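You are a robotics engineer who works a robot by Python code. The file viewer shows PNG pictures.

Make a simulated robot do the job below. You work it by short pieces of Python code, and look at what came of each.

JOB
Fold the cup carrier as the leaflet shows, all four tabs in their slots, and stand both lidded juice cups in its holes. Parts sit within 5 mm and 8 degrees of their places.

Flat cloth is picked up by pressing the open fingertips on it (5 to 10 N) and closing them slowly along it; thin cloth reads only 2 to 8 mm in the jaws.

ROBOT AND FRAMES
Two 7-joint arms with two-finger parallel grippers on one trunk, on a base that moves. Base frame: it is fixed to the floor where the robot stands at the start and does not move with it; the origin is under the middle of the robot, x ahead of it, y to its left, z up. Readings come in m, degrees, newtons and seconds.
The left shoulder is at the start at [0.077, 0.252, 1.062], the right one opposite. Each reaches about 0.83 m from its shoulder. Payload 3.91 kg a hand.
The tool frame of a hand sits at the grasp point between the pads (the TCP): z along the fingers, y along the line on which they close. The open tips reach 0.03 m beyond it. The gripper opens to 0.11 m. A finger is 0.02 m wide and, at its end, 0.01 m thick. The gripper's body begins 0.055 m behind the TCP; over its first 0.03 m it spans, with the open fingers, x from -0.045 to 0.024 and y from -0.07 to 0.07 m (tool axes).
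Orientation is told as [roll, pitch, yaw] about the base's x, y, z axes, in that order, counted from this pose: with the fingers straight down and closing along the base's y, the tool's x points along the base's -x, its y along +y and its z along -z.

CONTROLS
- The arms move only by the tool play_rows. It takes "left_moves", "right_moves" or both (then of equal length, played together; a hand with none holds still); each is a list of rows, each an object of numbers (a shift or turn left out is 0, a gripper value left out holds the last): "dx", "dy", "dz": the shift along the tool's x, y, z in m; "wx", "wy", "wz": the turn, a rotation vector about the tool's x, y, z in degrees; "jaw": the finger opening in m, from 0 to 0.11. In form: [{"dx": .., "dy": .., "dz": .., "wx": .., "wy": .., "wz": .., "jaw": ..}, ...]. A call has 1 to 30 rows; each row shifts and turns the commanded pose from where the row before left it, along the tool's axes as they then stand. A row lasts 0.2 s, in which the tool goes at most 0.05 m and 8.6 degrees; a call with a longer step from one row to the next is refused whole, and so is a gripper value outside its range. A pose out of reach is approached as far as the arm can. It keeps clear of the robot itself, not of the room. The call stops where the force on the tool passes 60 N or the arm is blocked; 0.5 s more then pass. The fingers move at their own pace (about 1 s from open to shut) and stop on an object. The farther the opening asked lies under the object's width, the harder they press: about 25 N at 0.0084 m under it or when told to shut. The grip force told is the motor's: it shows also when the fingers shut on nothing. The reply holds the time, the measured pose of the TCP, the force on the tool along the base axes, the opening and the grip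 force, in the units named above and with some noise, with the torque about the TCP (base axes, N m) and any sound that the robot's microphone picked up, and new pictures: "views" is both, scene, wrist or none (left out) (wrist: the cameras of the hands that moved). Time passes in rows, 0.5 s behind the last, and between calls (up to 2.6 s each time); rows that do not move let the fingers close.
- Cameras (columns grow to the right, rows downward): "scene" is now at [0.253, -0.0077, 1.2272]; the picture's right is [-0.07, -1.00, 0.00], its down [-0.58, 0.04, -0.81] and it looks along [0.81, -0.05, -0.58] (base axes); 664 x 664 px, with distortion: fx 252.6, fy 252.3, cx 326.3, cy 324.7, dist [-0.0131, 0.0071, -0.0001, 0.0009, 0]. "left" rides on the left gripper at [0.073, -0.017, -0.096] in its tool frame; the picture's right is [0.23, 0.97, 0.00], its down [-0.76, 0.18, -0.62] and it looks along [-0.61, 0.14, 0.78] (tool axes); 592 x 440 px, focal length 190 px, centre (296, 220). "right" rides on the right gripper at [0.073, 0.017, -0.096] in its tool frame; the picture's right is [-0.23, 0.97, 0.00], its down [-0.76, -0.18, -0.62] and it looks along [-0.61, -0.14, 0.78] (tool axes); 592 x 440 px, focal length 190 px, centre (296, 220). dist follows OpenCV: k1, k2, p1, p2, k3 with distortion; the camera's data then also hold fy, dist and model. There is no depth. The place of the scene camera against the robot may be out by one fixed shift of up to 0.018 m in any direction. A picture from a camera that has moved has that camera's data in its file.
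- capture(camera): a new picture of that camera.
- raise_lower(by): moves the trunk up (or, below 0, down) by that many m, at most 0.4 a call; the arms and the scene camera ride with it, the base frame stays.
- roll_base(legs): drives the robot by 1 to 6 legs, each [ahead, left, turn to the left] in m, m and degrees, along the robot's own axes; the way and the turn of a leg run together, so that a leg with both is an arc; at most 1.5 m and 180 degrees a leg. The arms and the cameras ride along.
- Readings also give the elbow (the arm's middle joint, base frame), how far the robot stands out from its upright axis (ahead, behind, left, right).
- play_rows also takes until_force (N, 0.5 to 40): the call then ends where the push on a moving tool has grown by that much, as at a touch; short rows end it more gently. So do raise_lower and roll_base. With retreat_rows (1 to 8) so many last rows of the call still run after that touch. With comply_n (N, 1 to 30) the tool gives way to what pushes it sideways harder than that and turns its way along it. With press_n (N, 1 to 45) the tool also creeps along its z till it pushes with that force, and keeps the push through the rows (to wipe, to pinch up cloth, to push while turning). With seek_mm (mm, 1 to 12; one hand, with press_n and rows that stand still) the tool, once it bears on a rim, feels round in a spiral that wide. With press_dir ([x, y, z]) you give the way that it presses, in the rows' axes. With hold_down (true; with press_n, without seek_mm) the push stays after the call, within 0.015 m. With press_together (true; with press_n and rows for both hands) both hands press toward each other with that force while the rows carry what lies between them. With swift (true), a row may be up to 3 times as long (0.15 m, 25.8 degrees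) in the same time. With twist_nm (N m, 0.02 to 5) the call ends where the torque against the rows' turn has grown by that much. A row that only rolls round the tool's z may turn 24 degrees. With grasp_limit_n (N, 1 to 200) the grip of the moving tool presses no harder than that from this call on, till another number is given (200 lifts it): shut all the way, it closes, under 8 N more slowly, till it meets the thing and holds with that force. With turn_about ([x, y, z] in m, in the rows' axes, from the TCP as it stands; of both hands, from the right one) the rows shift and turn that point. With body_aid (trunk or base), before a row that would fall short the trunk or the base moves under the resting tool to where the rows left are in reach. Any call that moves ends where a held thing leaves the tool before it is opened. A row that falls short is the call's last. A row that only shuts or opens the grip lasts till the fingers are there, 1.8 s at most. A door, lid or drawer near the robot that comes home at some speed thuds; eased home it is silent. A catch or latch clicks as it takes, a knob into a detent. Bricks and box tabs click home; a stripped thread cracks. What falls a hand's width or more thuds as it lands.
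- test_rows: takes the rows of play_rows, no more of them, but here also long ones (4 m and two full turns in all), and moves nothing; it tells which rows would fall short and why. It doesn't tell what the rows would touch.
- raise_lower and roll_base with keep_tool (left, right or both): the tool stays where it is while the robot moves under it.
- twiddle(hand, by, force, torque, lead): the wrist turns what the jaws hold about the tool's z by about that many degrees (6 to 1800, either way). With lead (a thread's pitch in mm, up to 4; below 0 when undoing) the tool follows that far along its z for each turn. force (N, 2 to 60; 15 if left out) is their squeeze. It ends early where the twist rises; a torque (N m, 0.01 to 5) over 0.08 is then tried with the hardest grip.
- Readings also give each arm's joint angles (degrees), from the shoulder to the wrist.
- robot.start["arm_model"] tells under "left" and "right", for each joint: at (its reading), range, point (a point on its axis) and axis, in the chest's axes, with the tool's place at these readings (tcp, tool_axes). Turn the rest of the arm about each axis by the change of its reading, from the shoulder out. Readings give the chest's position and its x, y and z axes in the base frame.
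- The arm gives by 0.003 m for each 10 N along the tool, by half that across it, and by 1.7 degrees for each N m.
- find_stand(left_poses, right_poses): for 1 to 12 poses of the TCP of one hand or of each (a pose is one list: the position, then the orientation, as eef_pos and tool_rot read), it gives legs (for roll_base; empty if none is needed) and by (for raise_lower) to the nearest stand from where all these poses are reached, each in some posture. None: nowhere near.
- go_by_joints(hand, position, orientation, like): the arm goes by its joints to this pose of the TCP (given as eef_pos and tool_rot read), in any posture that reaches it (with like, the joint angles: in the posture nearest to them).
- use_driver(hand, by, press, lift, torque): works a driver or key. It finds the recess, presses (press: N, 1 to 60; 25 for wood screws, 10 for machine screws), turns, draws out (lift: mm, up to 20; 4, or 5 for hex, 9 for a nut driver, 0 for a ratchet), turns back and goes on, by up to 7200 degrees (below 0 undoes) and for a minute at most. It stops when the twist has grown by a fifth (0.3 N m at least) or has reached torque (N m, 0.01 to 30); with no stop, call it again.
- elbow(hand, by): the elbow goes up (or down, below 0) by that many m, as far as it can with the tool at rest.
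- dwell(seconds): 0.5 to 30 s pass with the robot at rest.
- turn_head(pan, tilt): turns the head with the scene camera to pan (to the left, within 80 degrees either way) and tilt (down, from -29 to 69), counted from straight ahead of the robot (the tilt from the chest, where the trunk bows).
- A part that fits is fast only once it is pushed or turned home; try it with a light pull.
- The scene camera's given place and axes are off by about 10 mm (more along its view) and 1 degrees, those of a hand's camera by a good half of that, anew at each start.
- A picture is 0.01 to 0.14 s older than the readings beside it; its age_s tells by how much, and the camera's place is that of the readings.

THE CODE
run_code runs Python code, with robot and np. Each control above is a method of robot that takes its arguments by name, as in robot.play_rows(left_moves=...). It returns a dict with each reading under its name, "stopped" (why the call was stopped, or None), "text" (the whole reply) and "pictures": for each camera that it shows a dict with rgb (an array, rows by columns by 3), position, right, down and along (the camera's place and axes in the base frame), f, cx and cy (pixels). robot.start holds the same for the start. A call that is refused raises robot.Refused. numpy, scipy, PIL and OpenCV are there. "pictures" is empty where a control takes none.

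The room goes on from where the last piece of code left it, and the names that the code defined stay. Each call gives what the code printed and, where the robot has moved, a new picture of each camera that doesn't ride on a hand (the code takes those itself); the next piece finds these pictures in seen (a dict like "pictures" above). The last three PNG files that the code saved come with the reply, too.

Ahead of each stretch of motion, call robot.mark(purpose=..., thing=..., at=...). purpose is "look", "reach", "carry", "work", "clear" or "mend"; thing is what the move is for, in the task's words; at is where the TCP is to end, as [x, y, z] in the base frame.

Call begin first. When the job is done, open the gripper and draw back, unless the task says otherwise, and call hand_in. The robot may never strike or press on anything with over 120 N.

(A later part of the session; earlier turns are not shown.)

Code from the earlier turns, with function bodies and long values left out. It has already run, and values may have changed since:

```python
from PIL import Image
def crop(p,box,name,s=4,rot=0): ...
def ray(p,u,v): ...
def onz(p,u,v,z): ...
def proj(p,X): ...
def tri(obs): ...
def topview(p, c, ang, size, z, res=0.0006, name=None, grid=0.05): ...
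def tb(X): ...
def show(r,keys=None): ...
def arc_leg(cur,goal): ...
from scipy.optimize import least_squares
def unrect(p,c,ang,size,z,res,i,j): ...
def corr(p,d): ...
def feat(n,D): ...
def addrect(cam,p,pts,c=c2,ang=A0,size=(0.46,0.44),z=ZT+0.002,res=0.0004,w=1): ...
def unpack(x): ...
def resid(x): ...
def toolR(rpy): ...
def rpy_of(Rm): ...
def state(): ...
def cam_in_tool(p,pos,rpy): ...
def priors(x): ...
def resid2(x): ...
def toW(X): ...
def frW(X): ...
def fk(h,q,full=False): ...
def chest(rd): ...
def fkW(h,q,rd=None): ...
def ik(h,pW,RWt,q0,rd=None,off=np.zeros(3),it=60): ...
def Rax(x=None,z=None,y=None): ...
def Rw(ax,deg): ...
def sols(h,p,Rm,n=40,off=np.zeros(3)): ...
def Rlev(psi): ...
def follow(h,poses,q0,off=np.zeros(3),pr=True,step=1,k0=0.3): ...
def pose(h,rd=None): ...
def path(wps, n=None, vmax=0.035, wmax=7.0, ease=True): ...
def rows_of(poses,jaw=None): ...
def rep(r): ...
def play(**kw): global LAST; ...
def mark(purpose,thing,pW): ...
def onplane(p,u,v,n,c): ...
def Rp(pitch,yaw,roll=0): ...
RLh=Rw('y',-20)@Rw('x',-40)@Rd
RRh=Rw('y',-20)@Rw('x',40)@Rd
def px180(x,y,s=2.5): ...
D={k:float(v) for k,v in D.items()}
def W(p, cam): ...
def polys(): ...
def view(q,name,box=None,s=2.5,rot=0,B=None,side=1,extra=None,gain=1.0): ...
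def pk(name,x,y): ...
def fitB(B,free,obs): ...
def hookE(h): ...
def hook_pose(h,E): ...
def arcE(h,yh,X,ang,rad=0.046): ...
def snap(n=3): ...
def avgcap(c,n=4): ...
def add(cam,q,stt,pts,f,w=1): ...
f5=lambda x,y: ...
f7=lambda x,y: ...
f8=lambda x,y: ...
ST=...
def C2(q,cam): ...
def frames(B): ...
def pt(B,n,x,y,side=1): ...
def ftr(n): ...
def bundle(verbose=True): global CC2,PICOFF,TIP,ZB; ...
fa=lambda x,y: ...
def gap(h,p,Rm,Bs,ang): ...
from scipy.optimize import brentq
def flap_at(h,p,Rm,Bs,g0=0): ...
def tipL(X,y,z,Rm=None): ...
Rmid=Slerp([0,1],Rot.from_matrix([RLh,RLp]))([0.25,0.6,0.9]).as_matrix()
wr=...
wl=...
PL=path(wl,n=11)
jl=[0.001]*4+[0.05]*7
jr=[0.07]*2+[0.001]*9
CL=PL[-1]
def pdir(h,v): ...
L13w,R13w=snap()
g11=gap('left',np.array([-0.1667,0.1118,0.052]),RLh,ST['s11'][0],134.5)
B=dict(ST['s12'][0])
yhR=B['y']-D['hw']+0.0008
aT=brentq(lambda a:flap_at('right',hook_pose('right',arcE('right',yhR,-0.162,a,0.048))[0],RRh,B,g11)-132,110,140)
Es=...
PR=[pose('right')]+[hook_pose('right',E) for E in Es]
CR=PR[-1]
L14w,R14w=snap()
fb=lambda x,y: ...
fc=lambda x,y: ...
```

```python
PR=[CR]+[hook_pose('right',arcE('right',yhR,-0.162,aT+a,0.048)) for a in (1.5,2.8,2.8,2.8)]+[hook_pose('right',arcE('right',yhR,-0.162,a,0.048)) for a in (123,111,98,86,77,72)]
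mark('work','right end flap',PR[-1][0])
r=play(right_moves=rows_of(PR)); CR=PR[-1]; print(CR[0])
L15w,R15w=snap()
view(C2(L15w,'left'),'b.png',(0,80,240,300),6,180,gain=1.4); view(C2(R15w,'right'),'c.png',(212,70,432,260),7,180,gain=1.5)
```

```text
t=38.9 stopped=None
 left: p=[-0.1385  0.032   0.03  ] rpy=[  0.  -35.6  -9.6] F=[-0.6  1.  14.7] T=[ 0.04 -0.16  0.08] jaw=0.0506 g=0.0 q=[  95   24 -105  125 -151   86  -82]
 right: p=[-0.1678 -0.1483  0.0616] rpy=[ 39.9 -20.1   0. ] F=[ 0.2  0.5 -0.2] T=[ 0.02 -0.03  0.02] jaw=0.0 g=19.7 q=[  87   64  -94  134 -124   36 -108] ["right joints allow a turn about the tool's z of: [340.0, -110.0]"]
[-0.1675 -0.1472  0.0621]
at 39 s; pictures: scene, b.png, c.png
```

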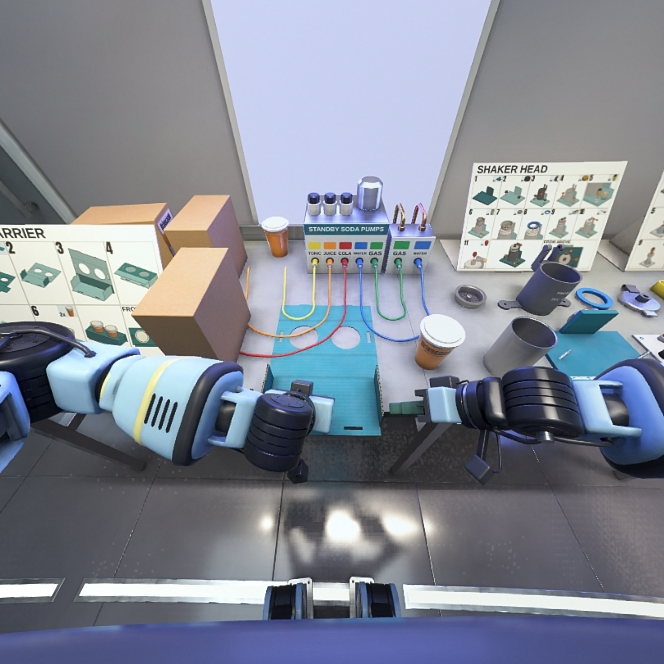

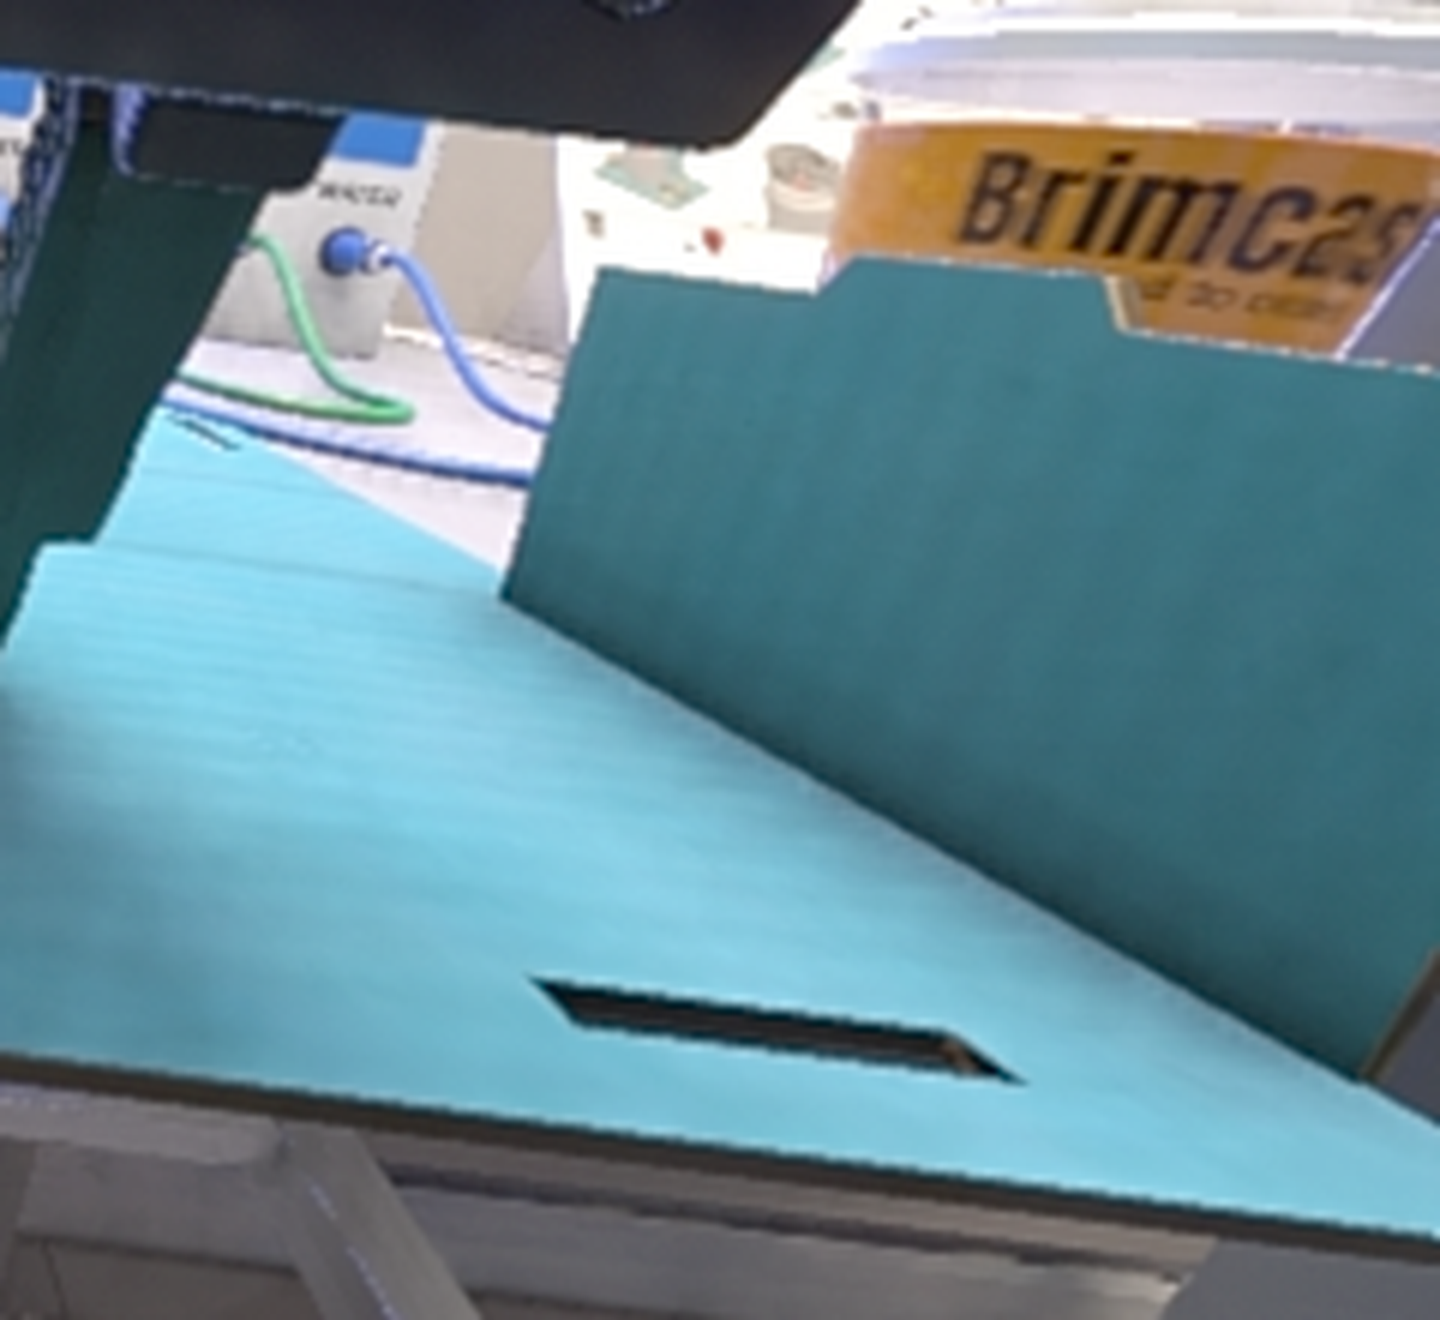

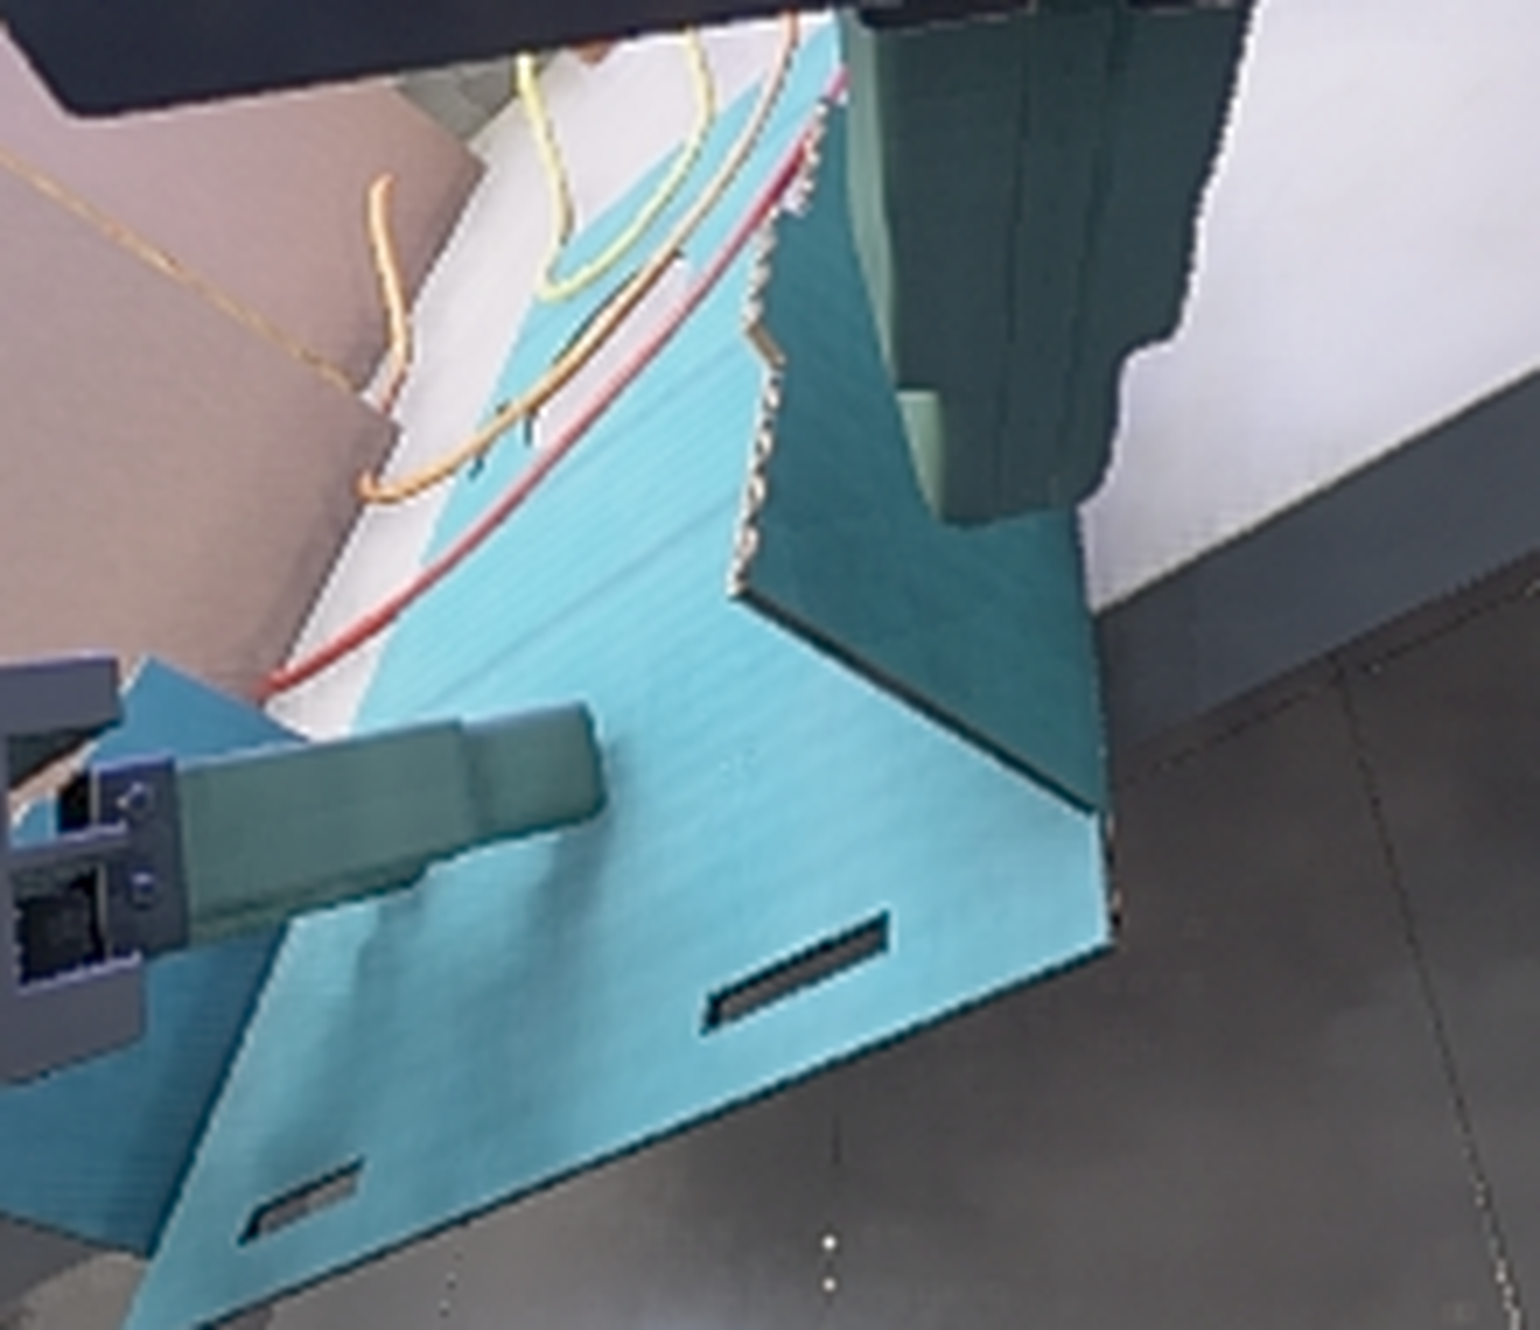

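```python
add('left',L15w,'s15',{'boR':(601,266),'slotR':(772,1029),'HR':(1364,1083)},fb)
add('left',L15w,'s15',{'FL':(230,703),'foL':(273,343),'foL-':(258,341),'boL':(546,381),'slotL':(573,696)},px180,0.7)
add('right',R15w,'s15',{'foR':(729,598),'foR-':(747,588),'FR':(1111,938),'slotR':(796,972),'slotL':(302,1201),'boL':(149,657)},fc)
ST['s15']=(dict(ST['s14'][0],aR=90),['x','y','yaw','aL','aR'])
bundle(); B=dict(ST['s15'][0])
def SC(n=4): return C2(W(avgcap('scene',n),'scene'),'scene')
S15=SC()
view(S15,'a.png',(225,205,485,440),6,0,B)
view(C2(L15w,'left'),'b.png',(0,80,240,300),6,180,B,gain=1.4)
```

```text
{'scene': array([-0.0165,  0.005 ,  0.0168, -0.001 , -0.0009, -0.0016]), 'left': array([-0.0033,  0.0022,  0.0047,  0.0063, -0.0099,  0.001 ]), 'right': array([-0.0013, -0.0065, -0.0017,  0.0076, -0.0025, -0.0078])} [0.0094 0.0564 0.0323] -0.0029121718553123703
{'hw': 0.1119, 'd': 0.121, 'fl': 0.0576, 'f0': 0.0154, 'f1': 0.0011, 'HW': 0.1241, 'Lb': 0.0607, 'Ld': 0.1097, 'Lf': 0.0577, 'hy': 0.0528, 'hx': 0.1159, 'sy': 0.0604, 'sx': 0.108, 'dsy': 0.1108, 'TH': 0.0023}
s0 {'x': 0.0001, 'y': 0.0007, 'yaw': -0.1228}
s5 {'x': -0.0504, 'y': 0.0023, 'yaw': -0.8324}
s6 {'x': -0.0713, 'y': 0.0032, 'yaw': -0.8549}
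s7 {'x': -0.071, 'y': 0.0029, 'yaw': -0.8248, 'aL': 87.4495}
s8 {'x': -0.072, 'y': 0.0035, 'yaw': -0.7979, 'aL': 59.3976}
s9 {'x': -0.0712, 'y': 0.003, 'yaw': -0.6927, 'aL': 117.2548}
s10 {'x': -0.0731, 'y': 0.0037, 'yaw': -0.72, 'aL': 76.2245}
s11 {'x': -0.0726, 'y': 0.0034, 'yaw': -0.6324, 'aL': 134.5956}
s12 {'x': -0.0729, 'y': 0.0038, 'yaw': -0.6342, 'aL': 89.2504}
s14 {'x': -0.0733, 'y': 0.0031, 'yaw': -0.4672, 'aL': 89.0612, 'aR': 132.9016}
s15 {'x': -0.0732, 'y': 0.0033, 'yaw': -0.5046, 'aL': 89.1038, 'aR': 92.8737}
rms 0.32408529349038095 [('right', 's0', 'FR', array([-1.1, -0.4])), ('right', 's0', 'HR', array([1.3, 0.1])), ('right', 's5', 'boR', array([-1.7, -0. ])), ('right', 's5', 'HR', array([1. , 0.1]))]
at 39 s; pictures: a.png, b.png
```

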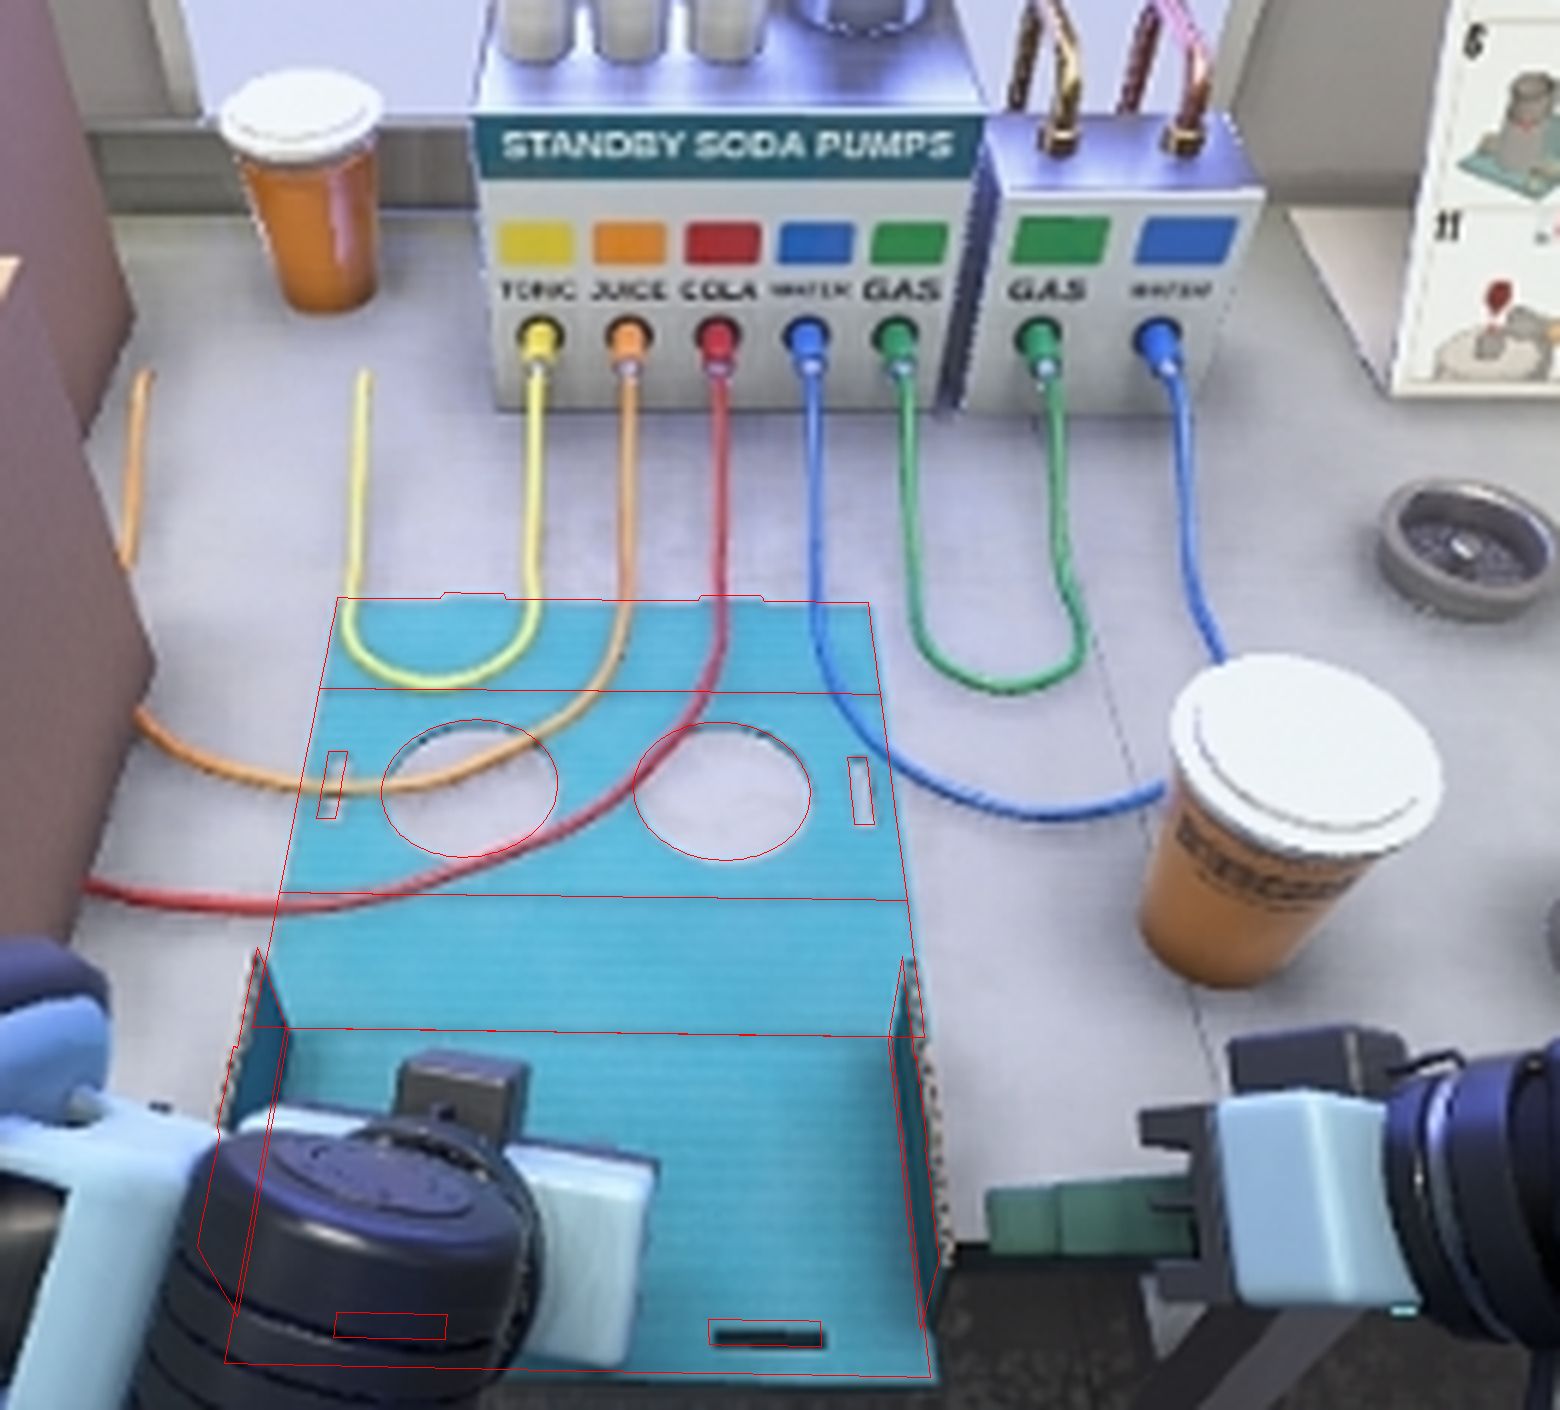

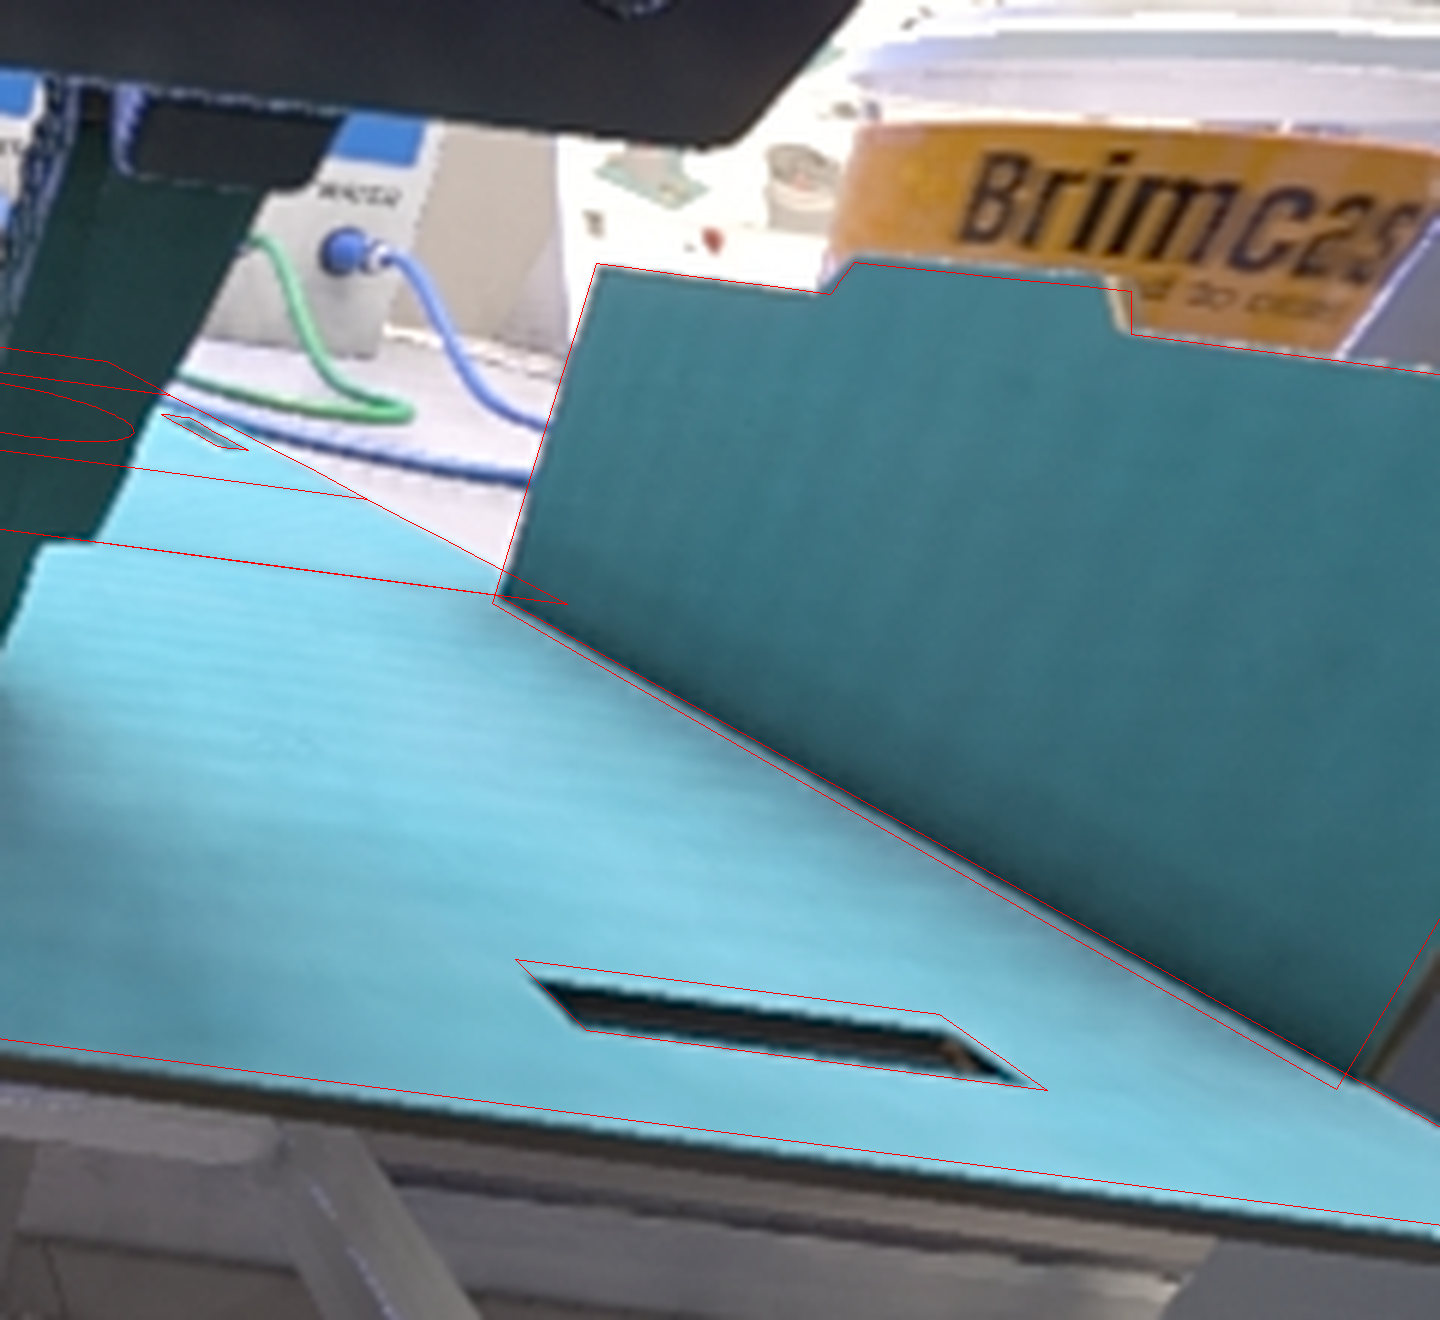

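```python
LP=np.array([-0.009,-0.01,0.021])
def pull_pose(th,dr=0):
    Bn=dict(B,aR=th); X=pt(Bn,'R',-0.081,-(D['fl']+dr),1); return (X-RRh@LP,RRh)
p0=pose('right'); print(p0[0],pull_pose(104)[0],pull_pose(75)[0])
up=pull_pose(104)[0]-RRh@[0,0,0.022]
wr=[p0,(p0[0]+[0,-0.001,0.016],RRh),(np.array([up[0],-0.143,up[2]+0.006]),RRh),(up+[0,-0.004,0.003],RRh),(pull_pose(104)[0]-RRh@[0,0,0.008],RRh),pull_pose(102),pull_pose(93),pull_pose(84),pull_pose(77),pull_pose(75),pull_pose(75)]
for p,Rm in wr: print((p+RRh@[0.01,-0.01,0.031]).round(4),(p+RRh@[-0.01,-0.01,0.031]).round(4))
print(pt(B,'R',-0.085,-D['fl'],1),pt(B,'R',-0.085,-D['fl'],-1))
print(robot.test_rows(right_moves=rows_of(wr))['text'])
```

```text
[-0.1678 -0.1483  0.0616] [-0.1712 -0.0987  0.0719] [-0.1714 -0.1275  0.0722]
[-0.1669 -0.136   0.0298] [-0.1481 -0.136   0.0366]
[-0.1669 -0.137   0.0458] [-0.1481 -0.137   0.0526]
[-0.176  -0.1307  0.062 ] [-0.1572 -0.1307  0.0688]
[-0.176  -0.1045  0.059 ] [-0.1572 -0.1045  0.0658]
[-0.1723 -0.0915  0.0459] [-0.1535 -0.0915  0.0527]
[-0.1703 -0.0884  0.0406] [-0.1515 -0.0884  0.0474]
[-0.1703 -0.0973  0.042 ] [-0.1515 -0.0973  0.0488]
[-0.1704 -0.1063  0.0419] [-0.1516 -0.1063  0.0488]
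[-0.1705 -0.1133  0.0409] [-0.1517 -0.1133  0.0477]
[-0.1705 -0.1152  0.0404] [-0.1517 -0.1152  0.0473]
[-0.1705 -0.1152  0.0404] [-0.1517 -0.1152  0.0473]
[-0.1591 -0.1038  0.0557] [-0.1591 -0.1061  0.0558]
every row is in reach
at 39 s; pictures: scene
```

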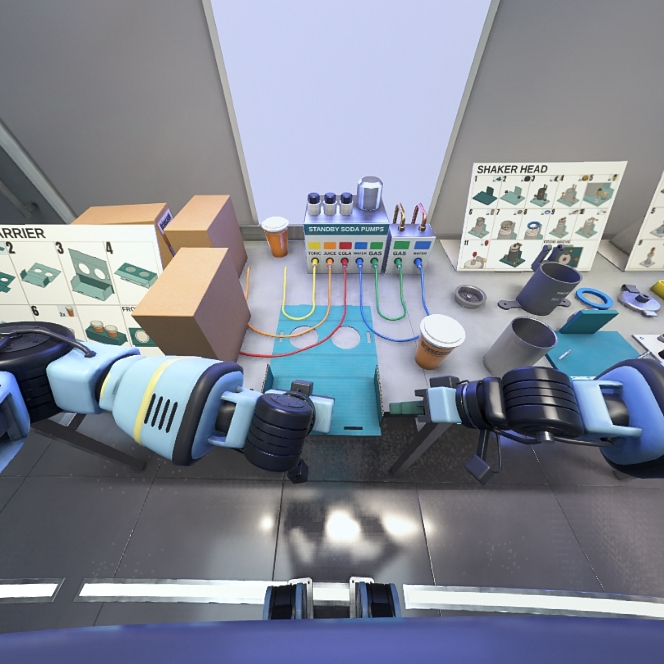

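```python
LP=np.array([0.009,-0.01,0.018])
def pull_pose(th,dr=0):
    Bn=dict(B,aR=th); X=pt(Bn,'R',-0.096,-(D['fl']+dr),1); return (X-RRh@LP,RRh)
up=pull_pose(103)[0]-RRh@[0,0,0.024]
wr=[p0,(p0[0]+[0,-0.001,0.017],RRh),(np.array([up[0],-0.143,up[2]+0.004]),RRh),(up+[0,-0.002,0.003],RRh),(pull_pose(103)[0]-RRh@[0,0,0.008],RRh),pull_pose(101),pull_pose(93),pull_pose(84),pull_pose(77),pull_pose(75),pull_pose(75)]
print([(p+RRh@[0.01,-0.01,0.031]).round(4) for p,Rm in wr])
mark('mend','right end flap',wr[-1][0])
r=play(right_moves=rows_of(wr)); CR=wr[-1]; print(CR[0])
L16w,R16w=snap()
wr=[CR,pull_pose(82),pull_pose(93),pull_pose(101)]
r=play(right_moves=rows_of(wr)); CR=wr[-1]; print(CR[0])
L17w,R17w=snap()
def lmont(qs,name,box=(90,170,220,270),s=5):
    im=np.concatenate([q['rgb'][box[1]:box[3],box[0]:box[2]][::-1,::-1] for q in qs],1)
    Image.fromarray(im).resize((im.shape[1]*s,im.shape[0]*s),Image.LANCZOS).save(name)
lmont([L15w,L16w,L17w],'b.png',(80,190,170,280),6)
view(C2(R17w,'right'),'c.png',(212,70,432,260),7,180,gain=1.5)
```

```text
[array([-0.1669, -0.136 ,  0.0298]), array([-0.1669, -0.137 ,  0.0468]), array([-0.1738, -0.1307,  0.0656]), array([-0.1738, -0.1027,  0.0646]), array([-0.1696, -0.0905,  0.0501]), array([-0.1676, -0.0873,  0.0448]), array([-0.1676, -0.0952,  0.046 ]), array([-0.1677, -0.1043,  0.0459]), array([-0.1678, -0.1112,  0.0449]), array([-0.1678, -0.1132,  0.0444]), array([-0.1678, -0.1132,  0.0444])]
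t=40.9 stopped=None
 left: p=[-0.1384  0.032   0.03  ] rpy=[ -0.1 -35.6  -9.6] F=[-0.3  0.5 13.6] T=[ 0.06 -0.09  0.06] jaw=0.0506 g=0.1 q=[  94   24 -105  125 -151   85  -82]
 right: p=[-0.1694 -0.124   0.0769] rpy=[ 40.  -19.7   0.1] F=[-0.5  0.8  2.1] T=[ 0.01  0.03 -0.01] jaw=0.0 g=19.4 q=[  88   60  -92  136 -126   40 -103] ["right joints allow a turn about the tool's z of: [330.0, -120.0]"]
[-0.1687 -0.1254  0.0762]
t=42.6 stopped=None
 left: p=[-0.1384  0.0319  0.0301] rpy=[  0.  -35.6  -9.6] F=[-0.6  0.6 12. ] T=[ 0.08 -0.1   0.07] jaw=0.0506 g=0.1 q=[  94   24 -105  125 -151   85  -82]
 right: p=[-0.1695 -0.099   0.0768] rpy=[ 40.  -19.7   0.1] F=[0.6 1.4 0.6] T=[-0.03 -0.03  0.03] jaw=0.0 g=19.9 q=[  87   55  -91  135 -130   43  -98] ["right joints allow a turn about the tool's z of: [330.0, -120.0]"]
[-0.1685 -0.0995  0.0766]
at 43 s; pictures: scene, b.png, c.png
```

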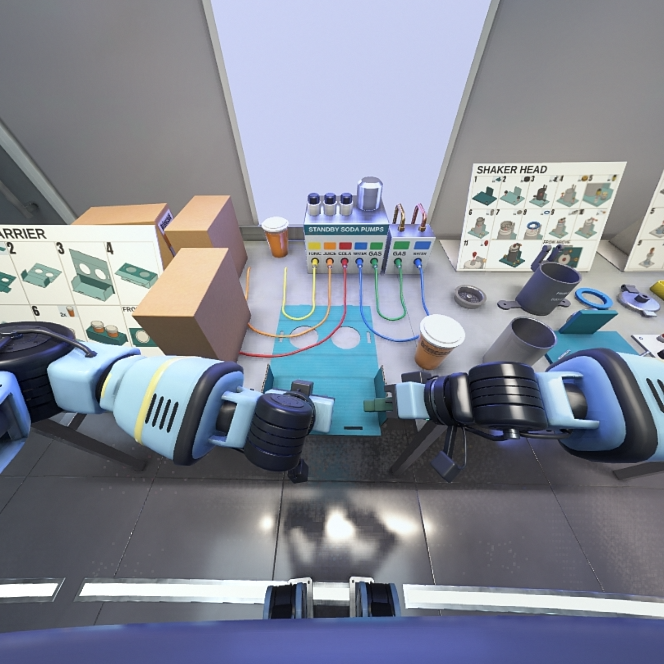

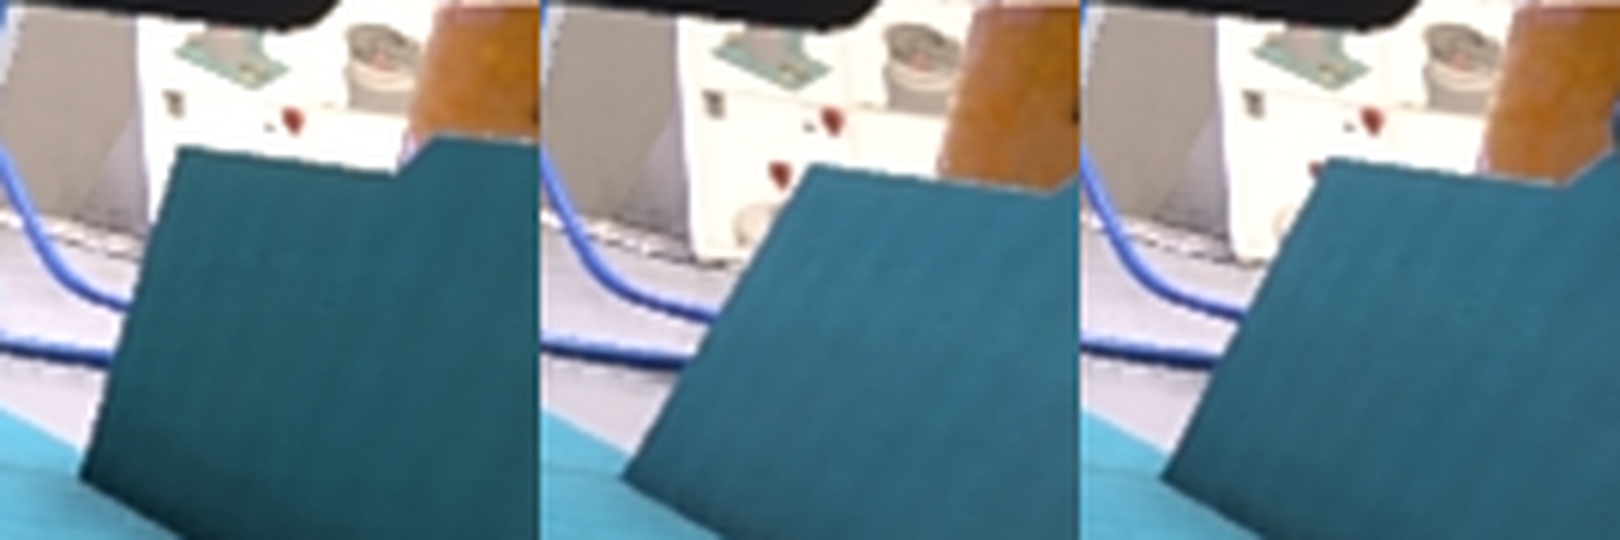

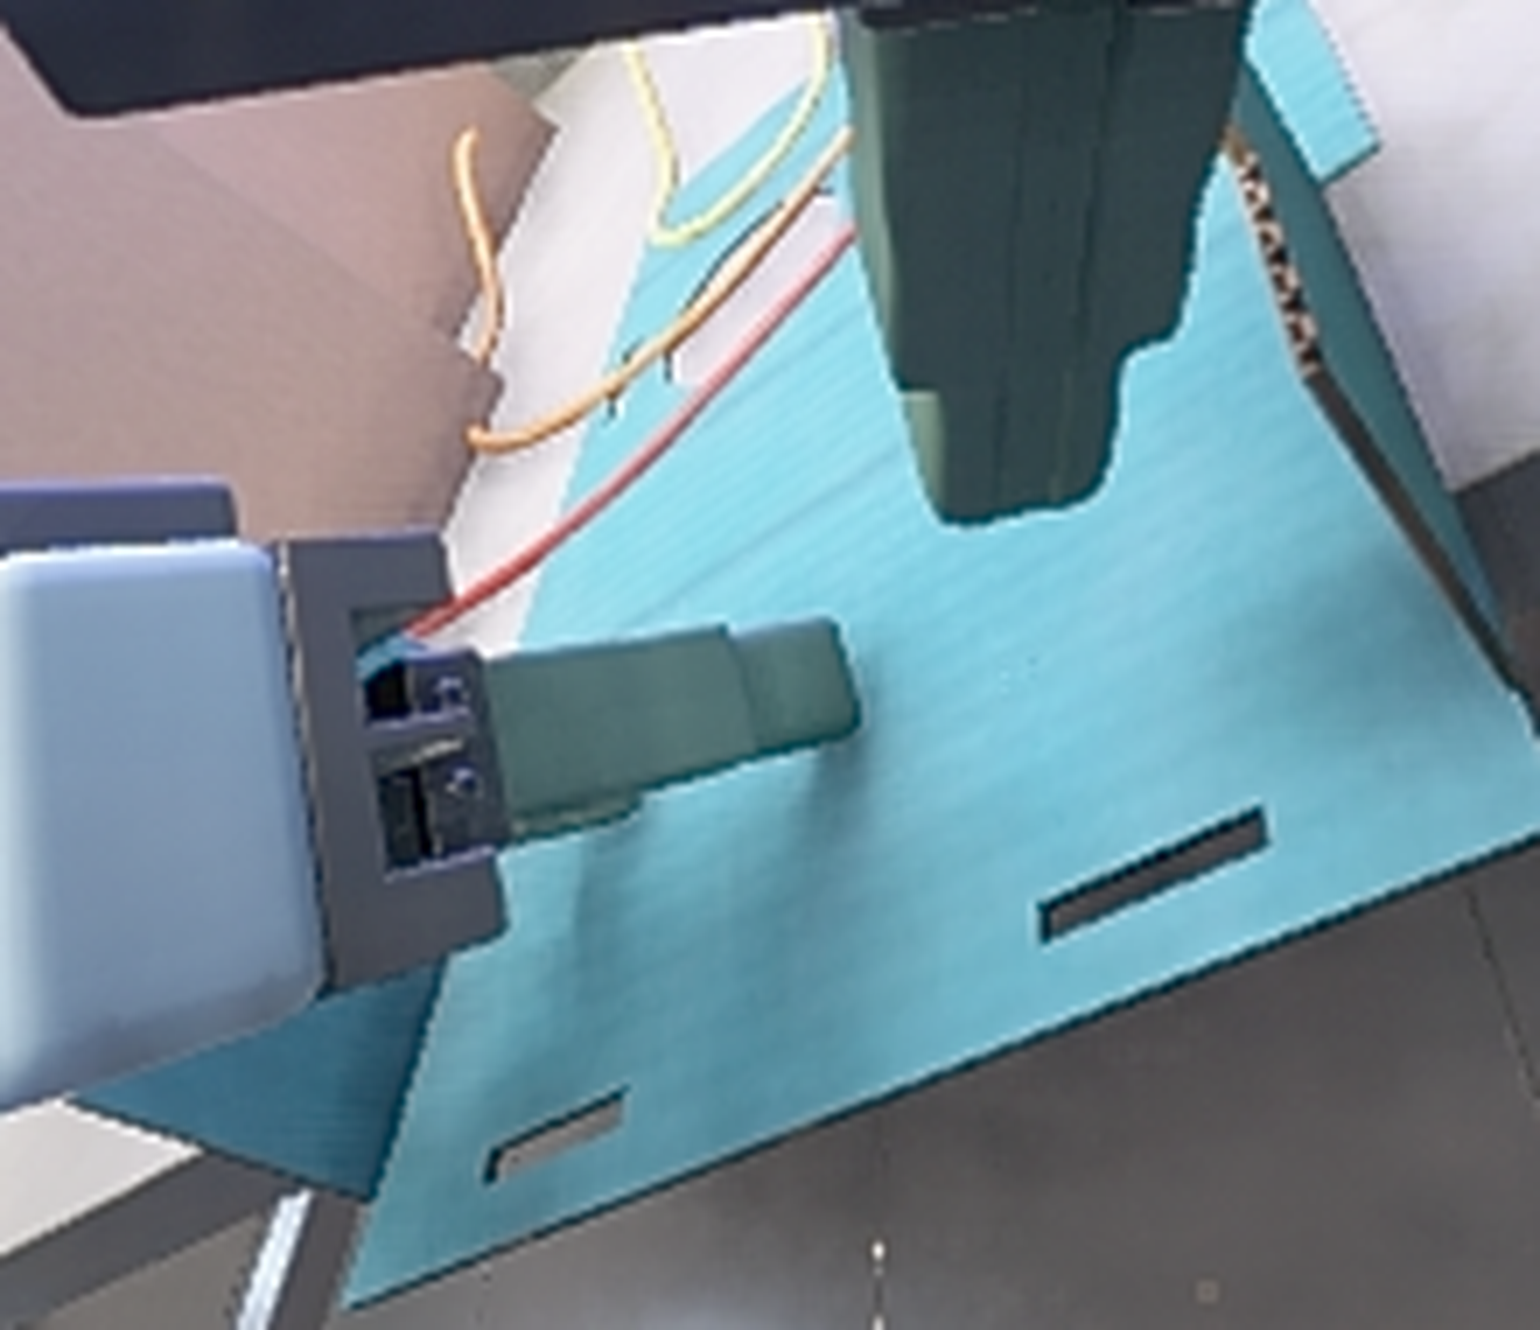

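```python
def aR_from(q,uv):
    q=C2(q,'left'); s=least_squares(lambda a:proj(q,pt(dict(B,aR=a[0]),*ftr('boR')))[0]-uv,[88.]); return s.x[0].round(2),s.fun.round(1)
fm=lambda x,y:np.array([170-(x%540)/6-.5,280-y/6-.5])
print(aR_from(L15w,fm(181,146)),aR_from(L15w,fm(812,164)),aR_from(L15w,fm(1328,158)))
g7=gap('left',np.array([-0.166,0.146,0.0619]),RLh,ST['s7'][0],ST['s7'][0]['aL']); g14=gap('right',np.array([-0.1676,-0.1033,0.0551]),RRh,ST['s14'][0],132.9); print(g7,g14)
a88=brentq(lambda a:flap_at('right',hook_pose('right',arcE('right',yhR,-0.162,a,0.048))[0],RRh,B,g7)-88,60,110); print(a88)
p0=pose('right')
wr=[p0,(p0[0]+[0,-0.004,0.016],RRh),(p0[0]+[0,-0.028,0.021],RRh),(p0[0]+[0.001,-0.052,0.012],RRh)]+[hook_pose('right',arcE('right',yhR,-0.162,a,rr)) for a,rr in [(66,0.052),(72,0.048),(a88-4,0.048),(a88-1,0.048),(a88,0.048)]]
print([(p+RRh@[0.01,-0.01,0.031]).round(4) for p,Rm in wr],pt(dict(B,aR=81),'R',-0.09,-D['fl'],-1))
print([(p+RRh@[0.01,0.01,0.031]).round(4) for p,Rm in wr])
```

```text
(np.float64(92.16), array([-0. ,  0.4])) (np.float64(77.24), array([-0. ,  0.1])) (np.float64(81.29), array([-0.1,  0.4]))
-0.00042106822332324805 0.0014568211396744364
83.95194633950216
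[array([-0.1686, -0.0868,  0.045 ]), array([-0.1686, -0.0908,  0.061 ]), array([-0.1686, -0.1148,  0.066 ]), array([-0.1676, -0.1388,  0.057 ]), array([-0.1666, -0.1413,  0.0322]), array([-0.1666, -0.135 ,  0.0304]), array([-0.1666, -0.1285,  0.032 ]), array([-0.1666, -0.126 ,  0.0323]), array([-0.1666, -0.1252,  0.0324])] [-0.1642 -0.1179  0.0549]
[array([-0.173 , -0.0715,  0.0571]), array([-0.173 , -0.0755,  0.0731]), array([-0.173 , -0.0995,  0.0781]), array([-0.172 , -0.1235,  0.0691]), array([-0.171 , -0.126 ,  0.0443]), array([-0.171 , -0.1197,  0.0424]), array([-0.171 , -0.1132,  0.044 ]), array([-0.171 , -0.1107,  0.0444]), array([-0.171 , -0.1099,  0.0445])]
at 43 s; pictures: none, as the robot has not moved
```

```python
wr=wr[:-1]; aN=a88-1
mark('mend','right end flap',wr[-1][0])
r=play(right_moves=rows_of(wr)); CR=wr[-1]; print(CR[0])
L18w,R18w=snap()
lmont([L15w,L18w],'b.png',(80,190,170,280),6)
view(C2(R18w,'right'),'c.png',(212,70,432,260),7,180,gain=1.5)
```

```text
t=44.4 stopped=None
 left: p=[-0.1384  0.0318  0.0301] rpy=[ -0.1 -35.6  -9.6] F=[ 0.3  1.7 13.8] T=[ 0.04 -0.12  0.08] jaw=0.0506 g=0.1 q=[  95   24 -105  125 -151   86  -82]
 right: p=[-0.166  -0.138   0.0639] rpy=[ 40.  -20.3  -0.2] F=[-0.6 -0.3 -0.8] T=[-0.01 -0.    0.02] jaw=0.0 g=19.4 q=[  88   62  -94  134 -126   37 -106] ["right joints allow a turn about the tool's z of: [340.0, -120.0]"]
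[-0.1675 -0.1383  0.0641]
at 44 s; pictures: scene, b.png, c.png
```

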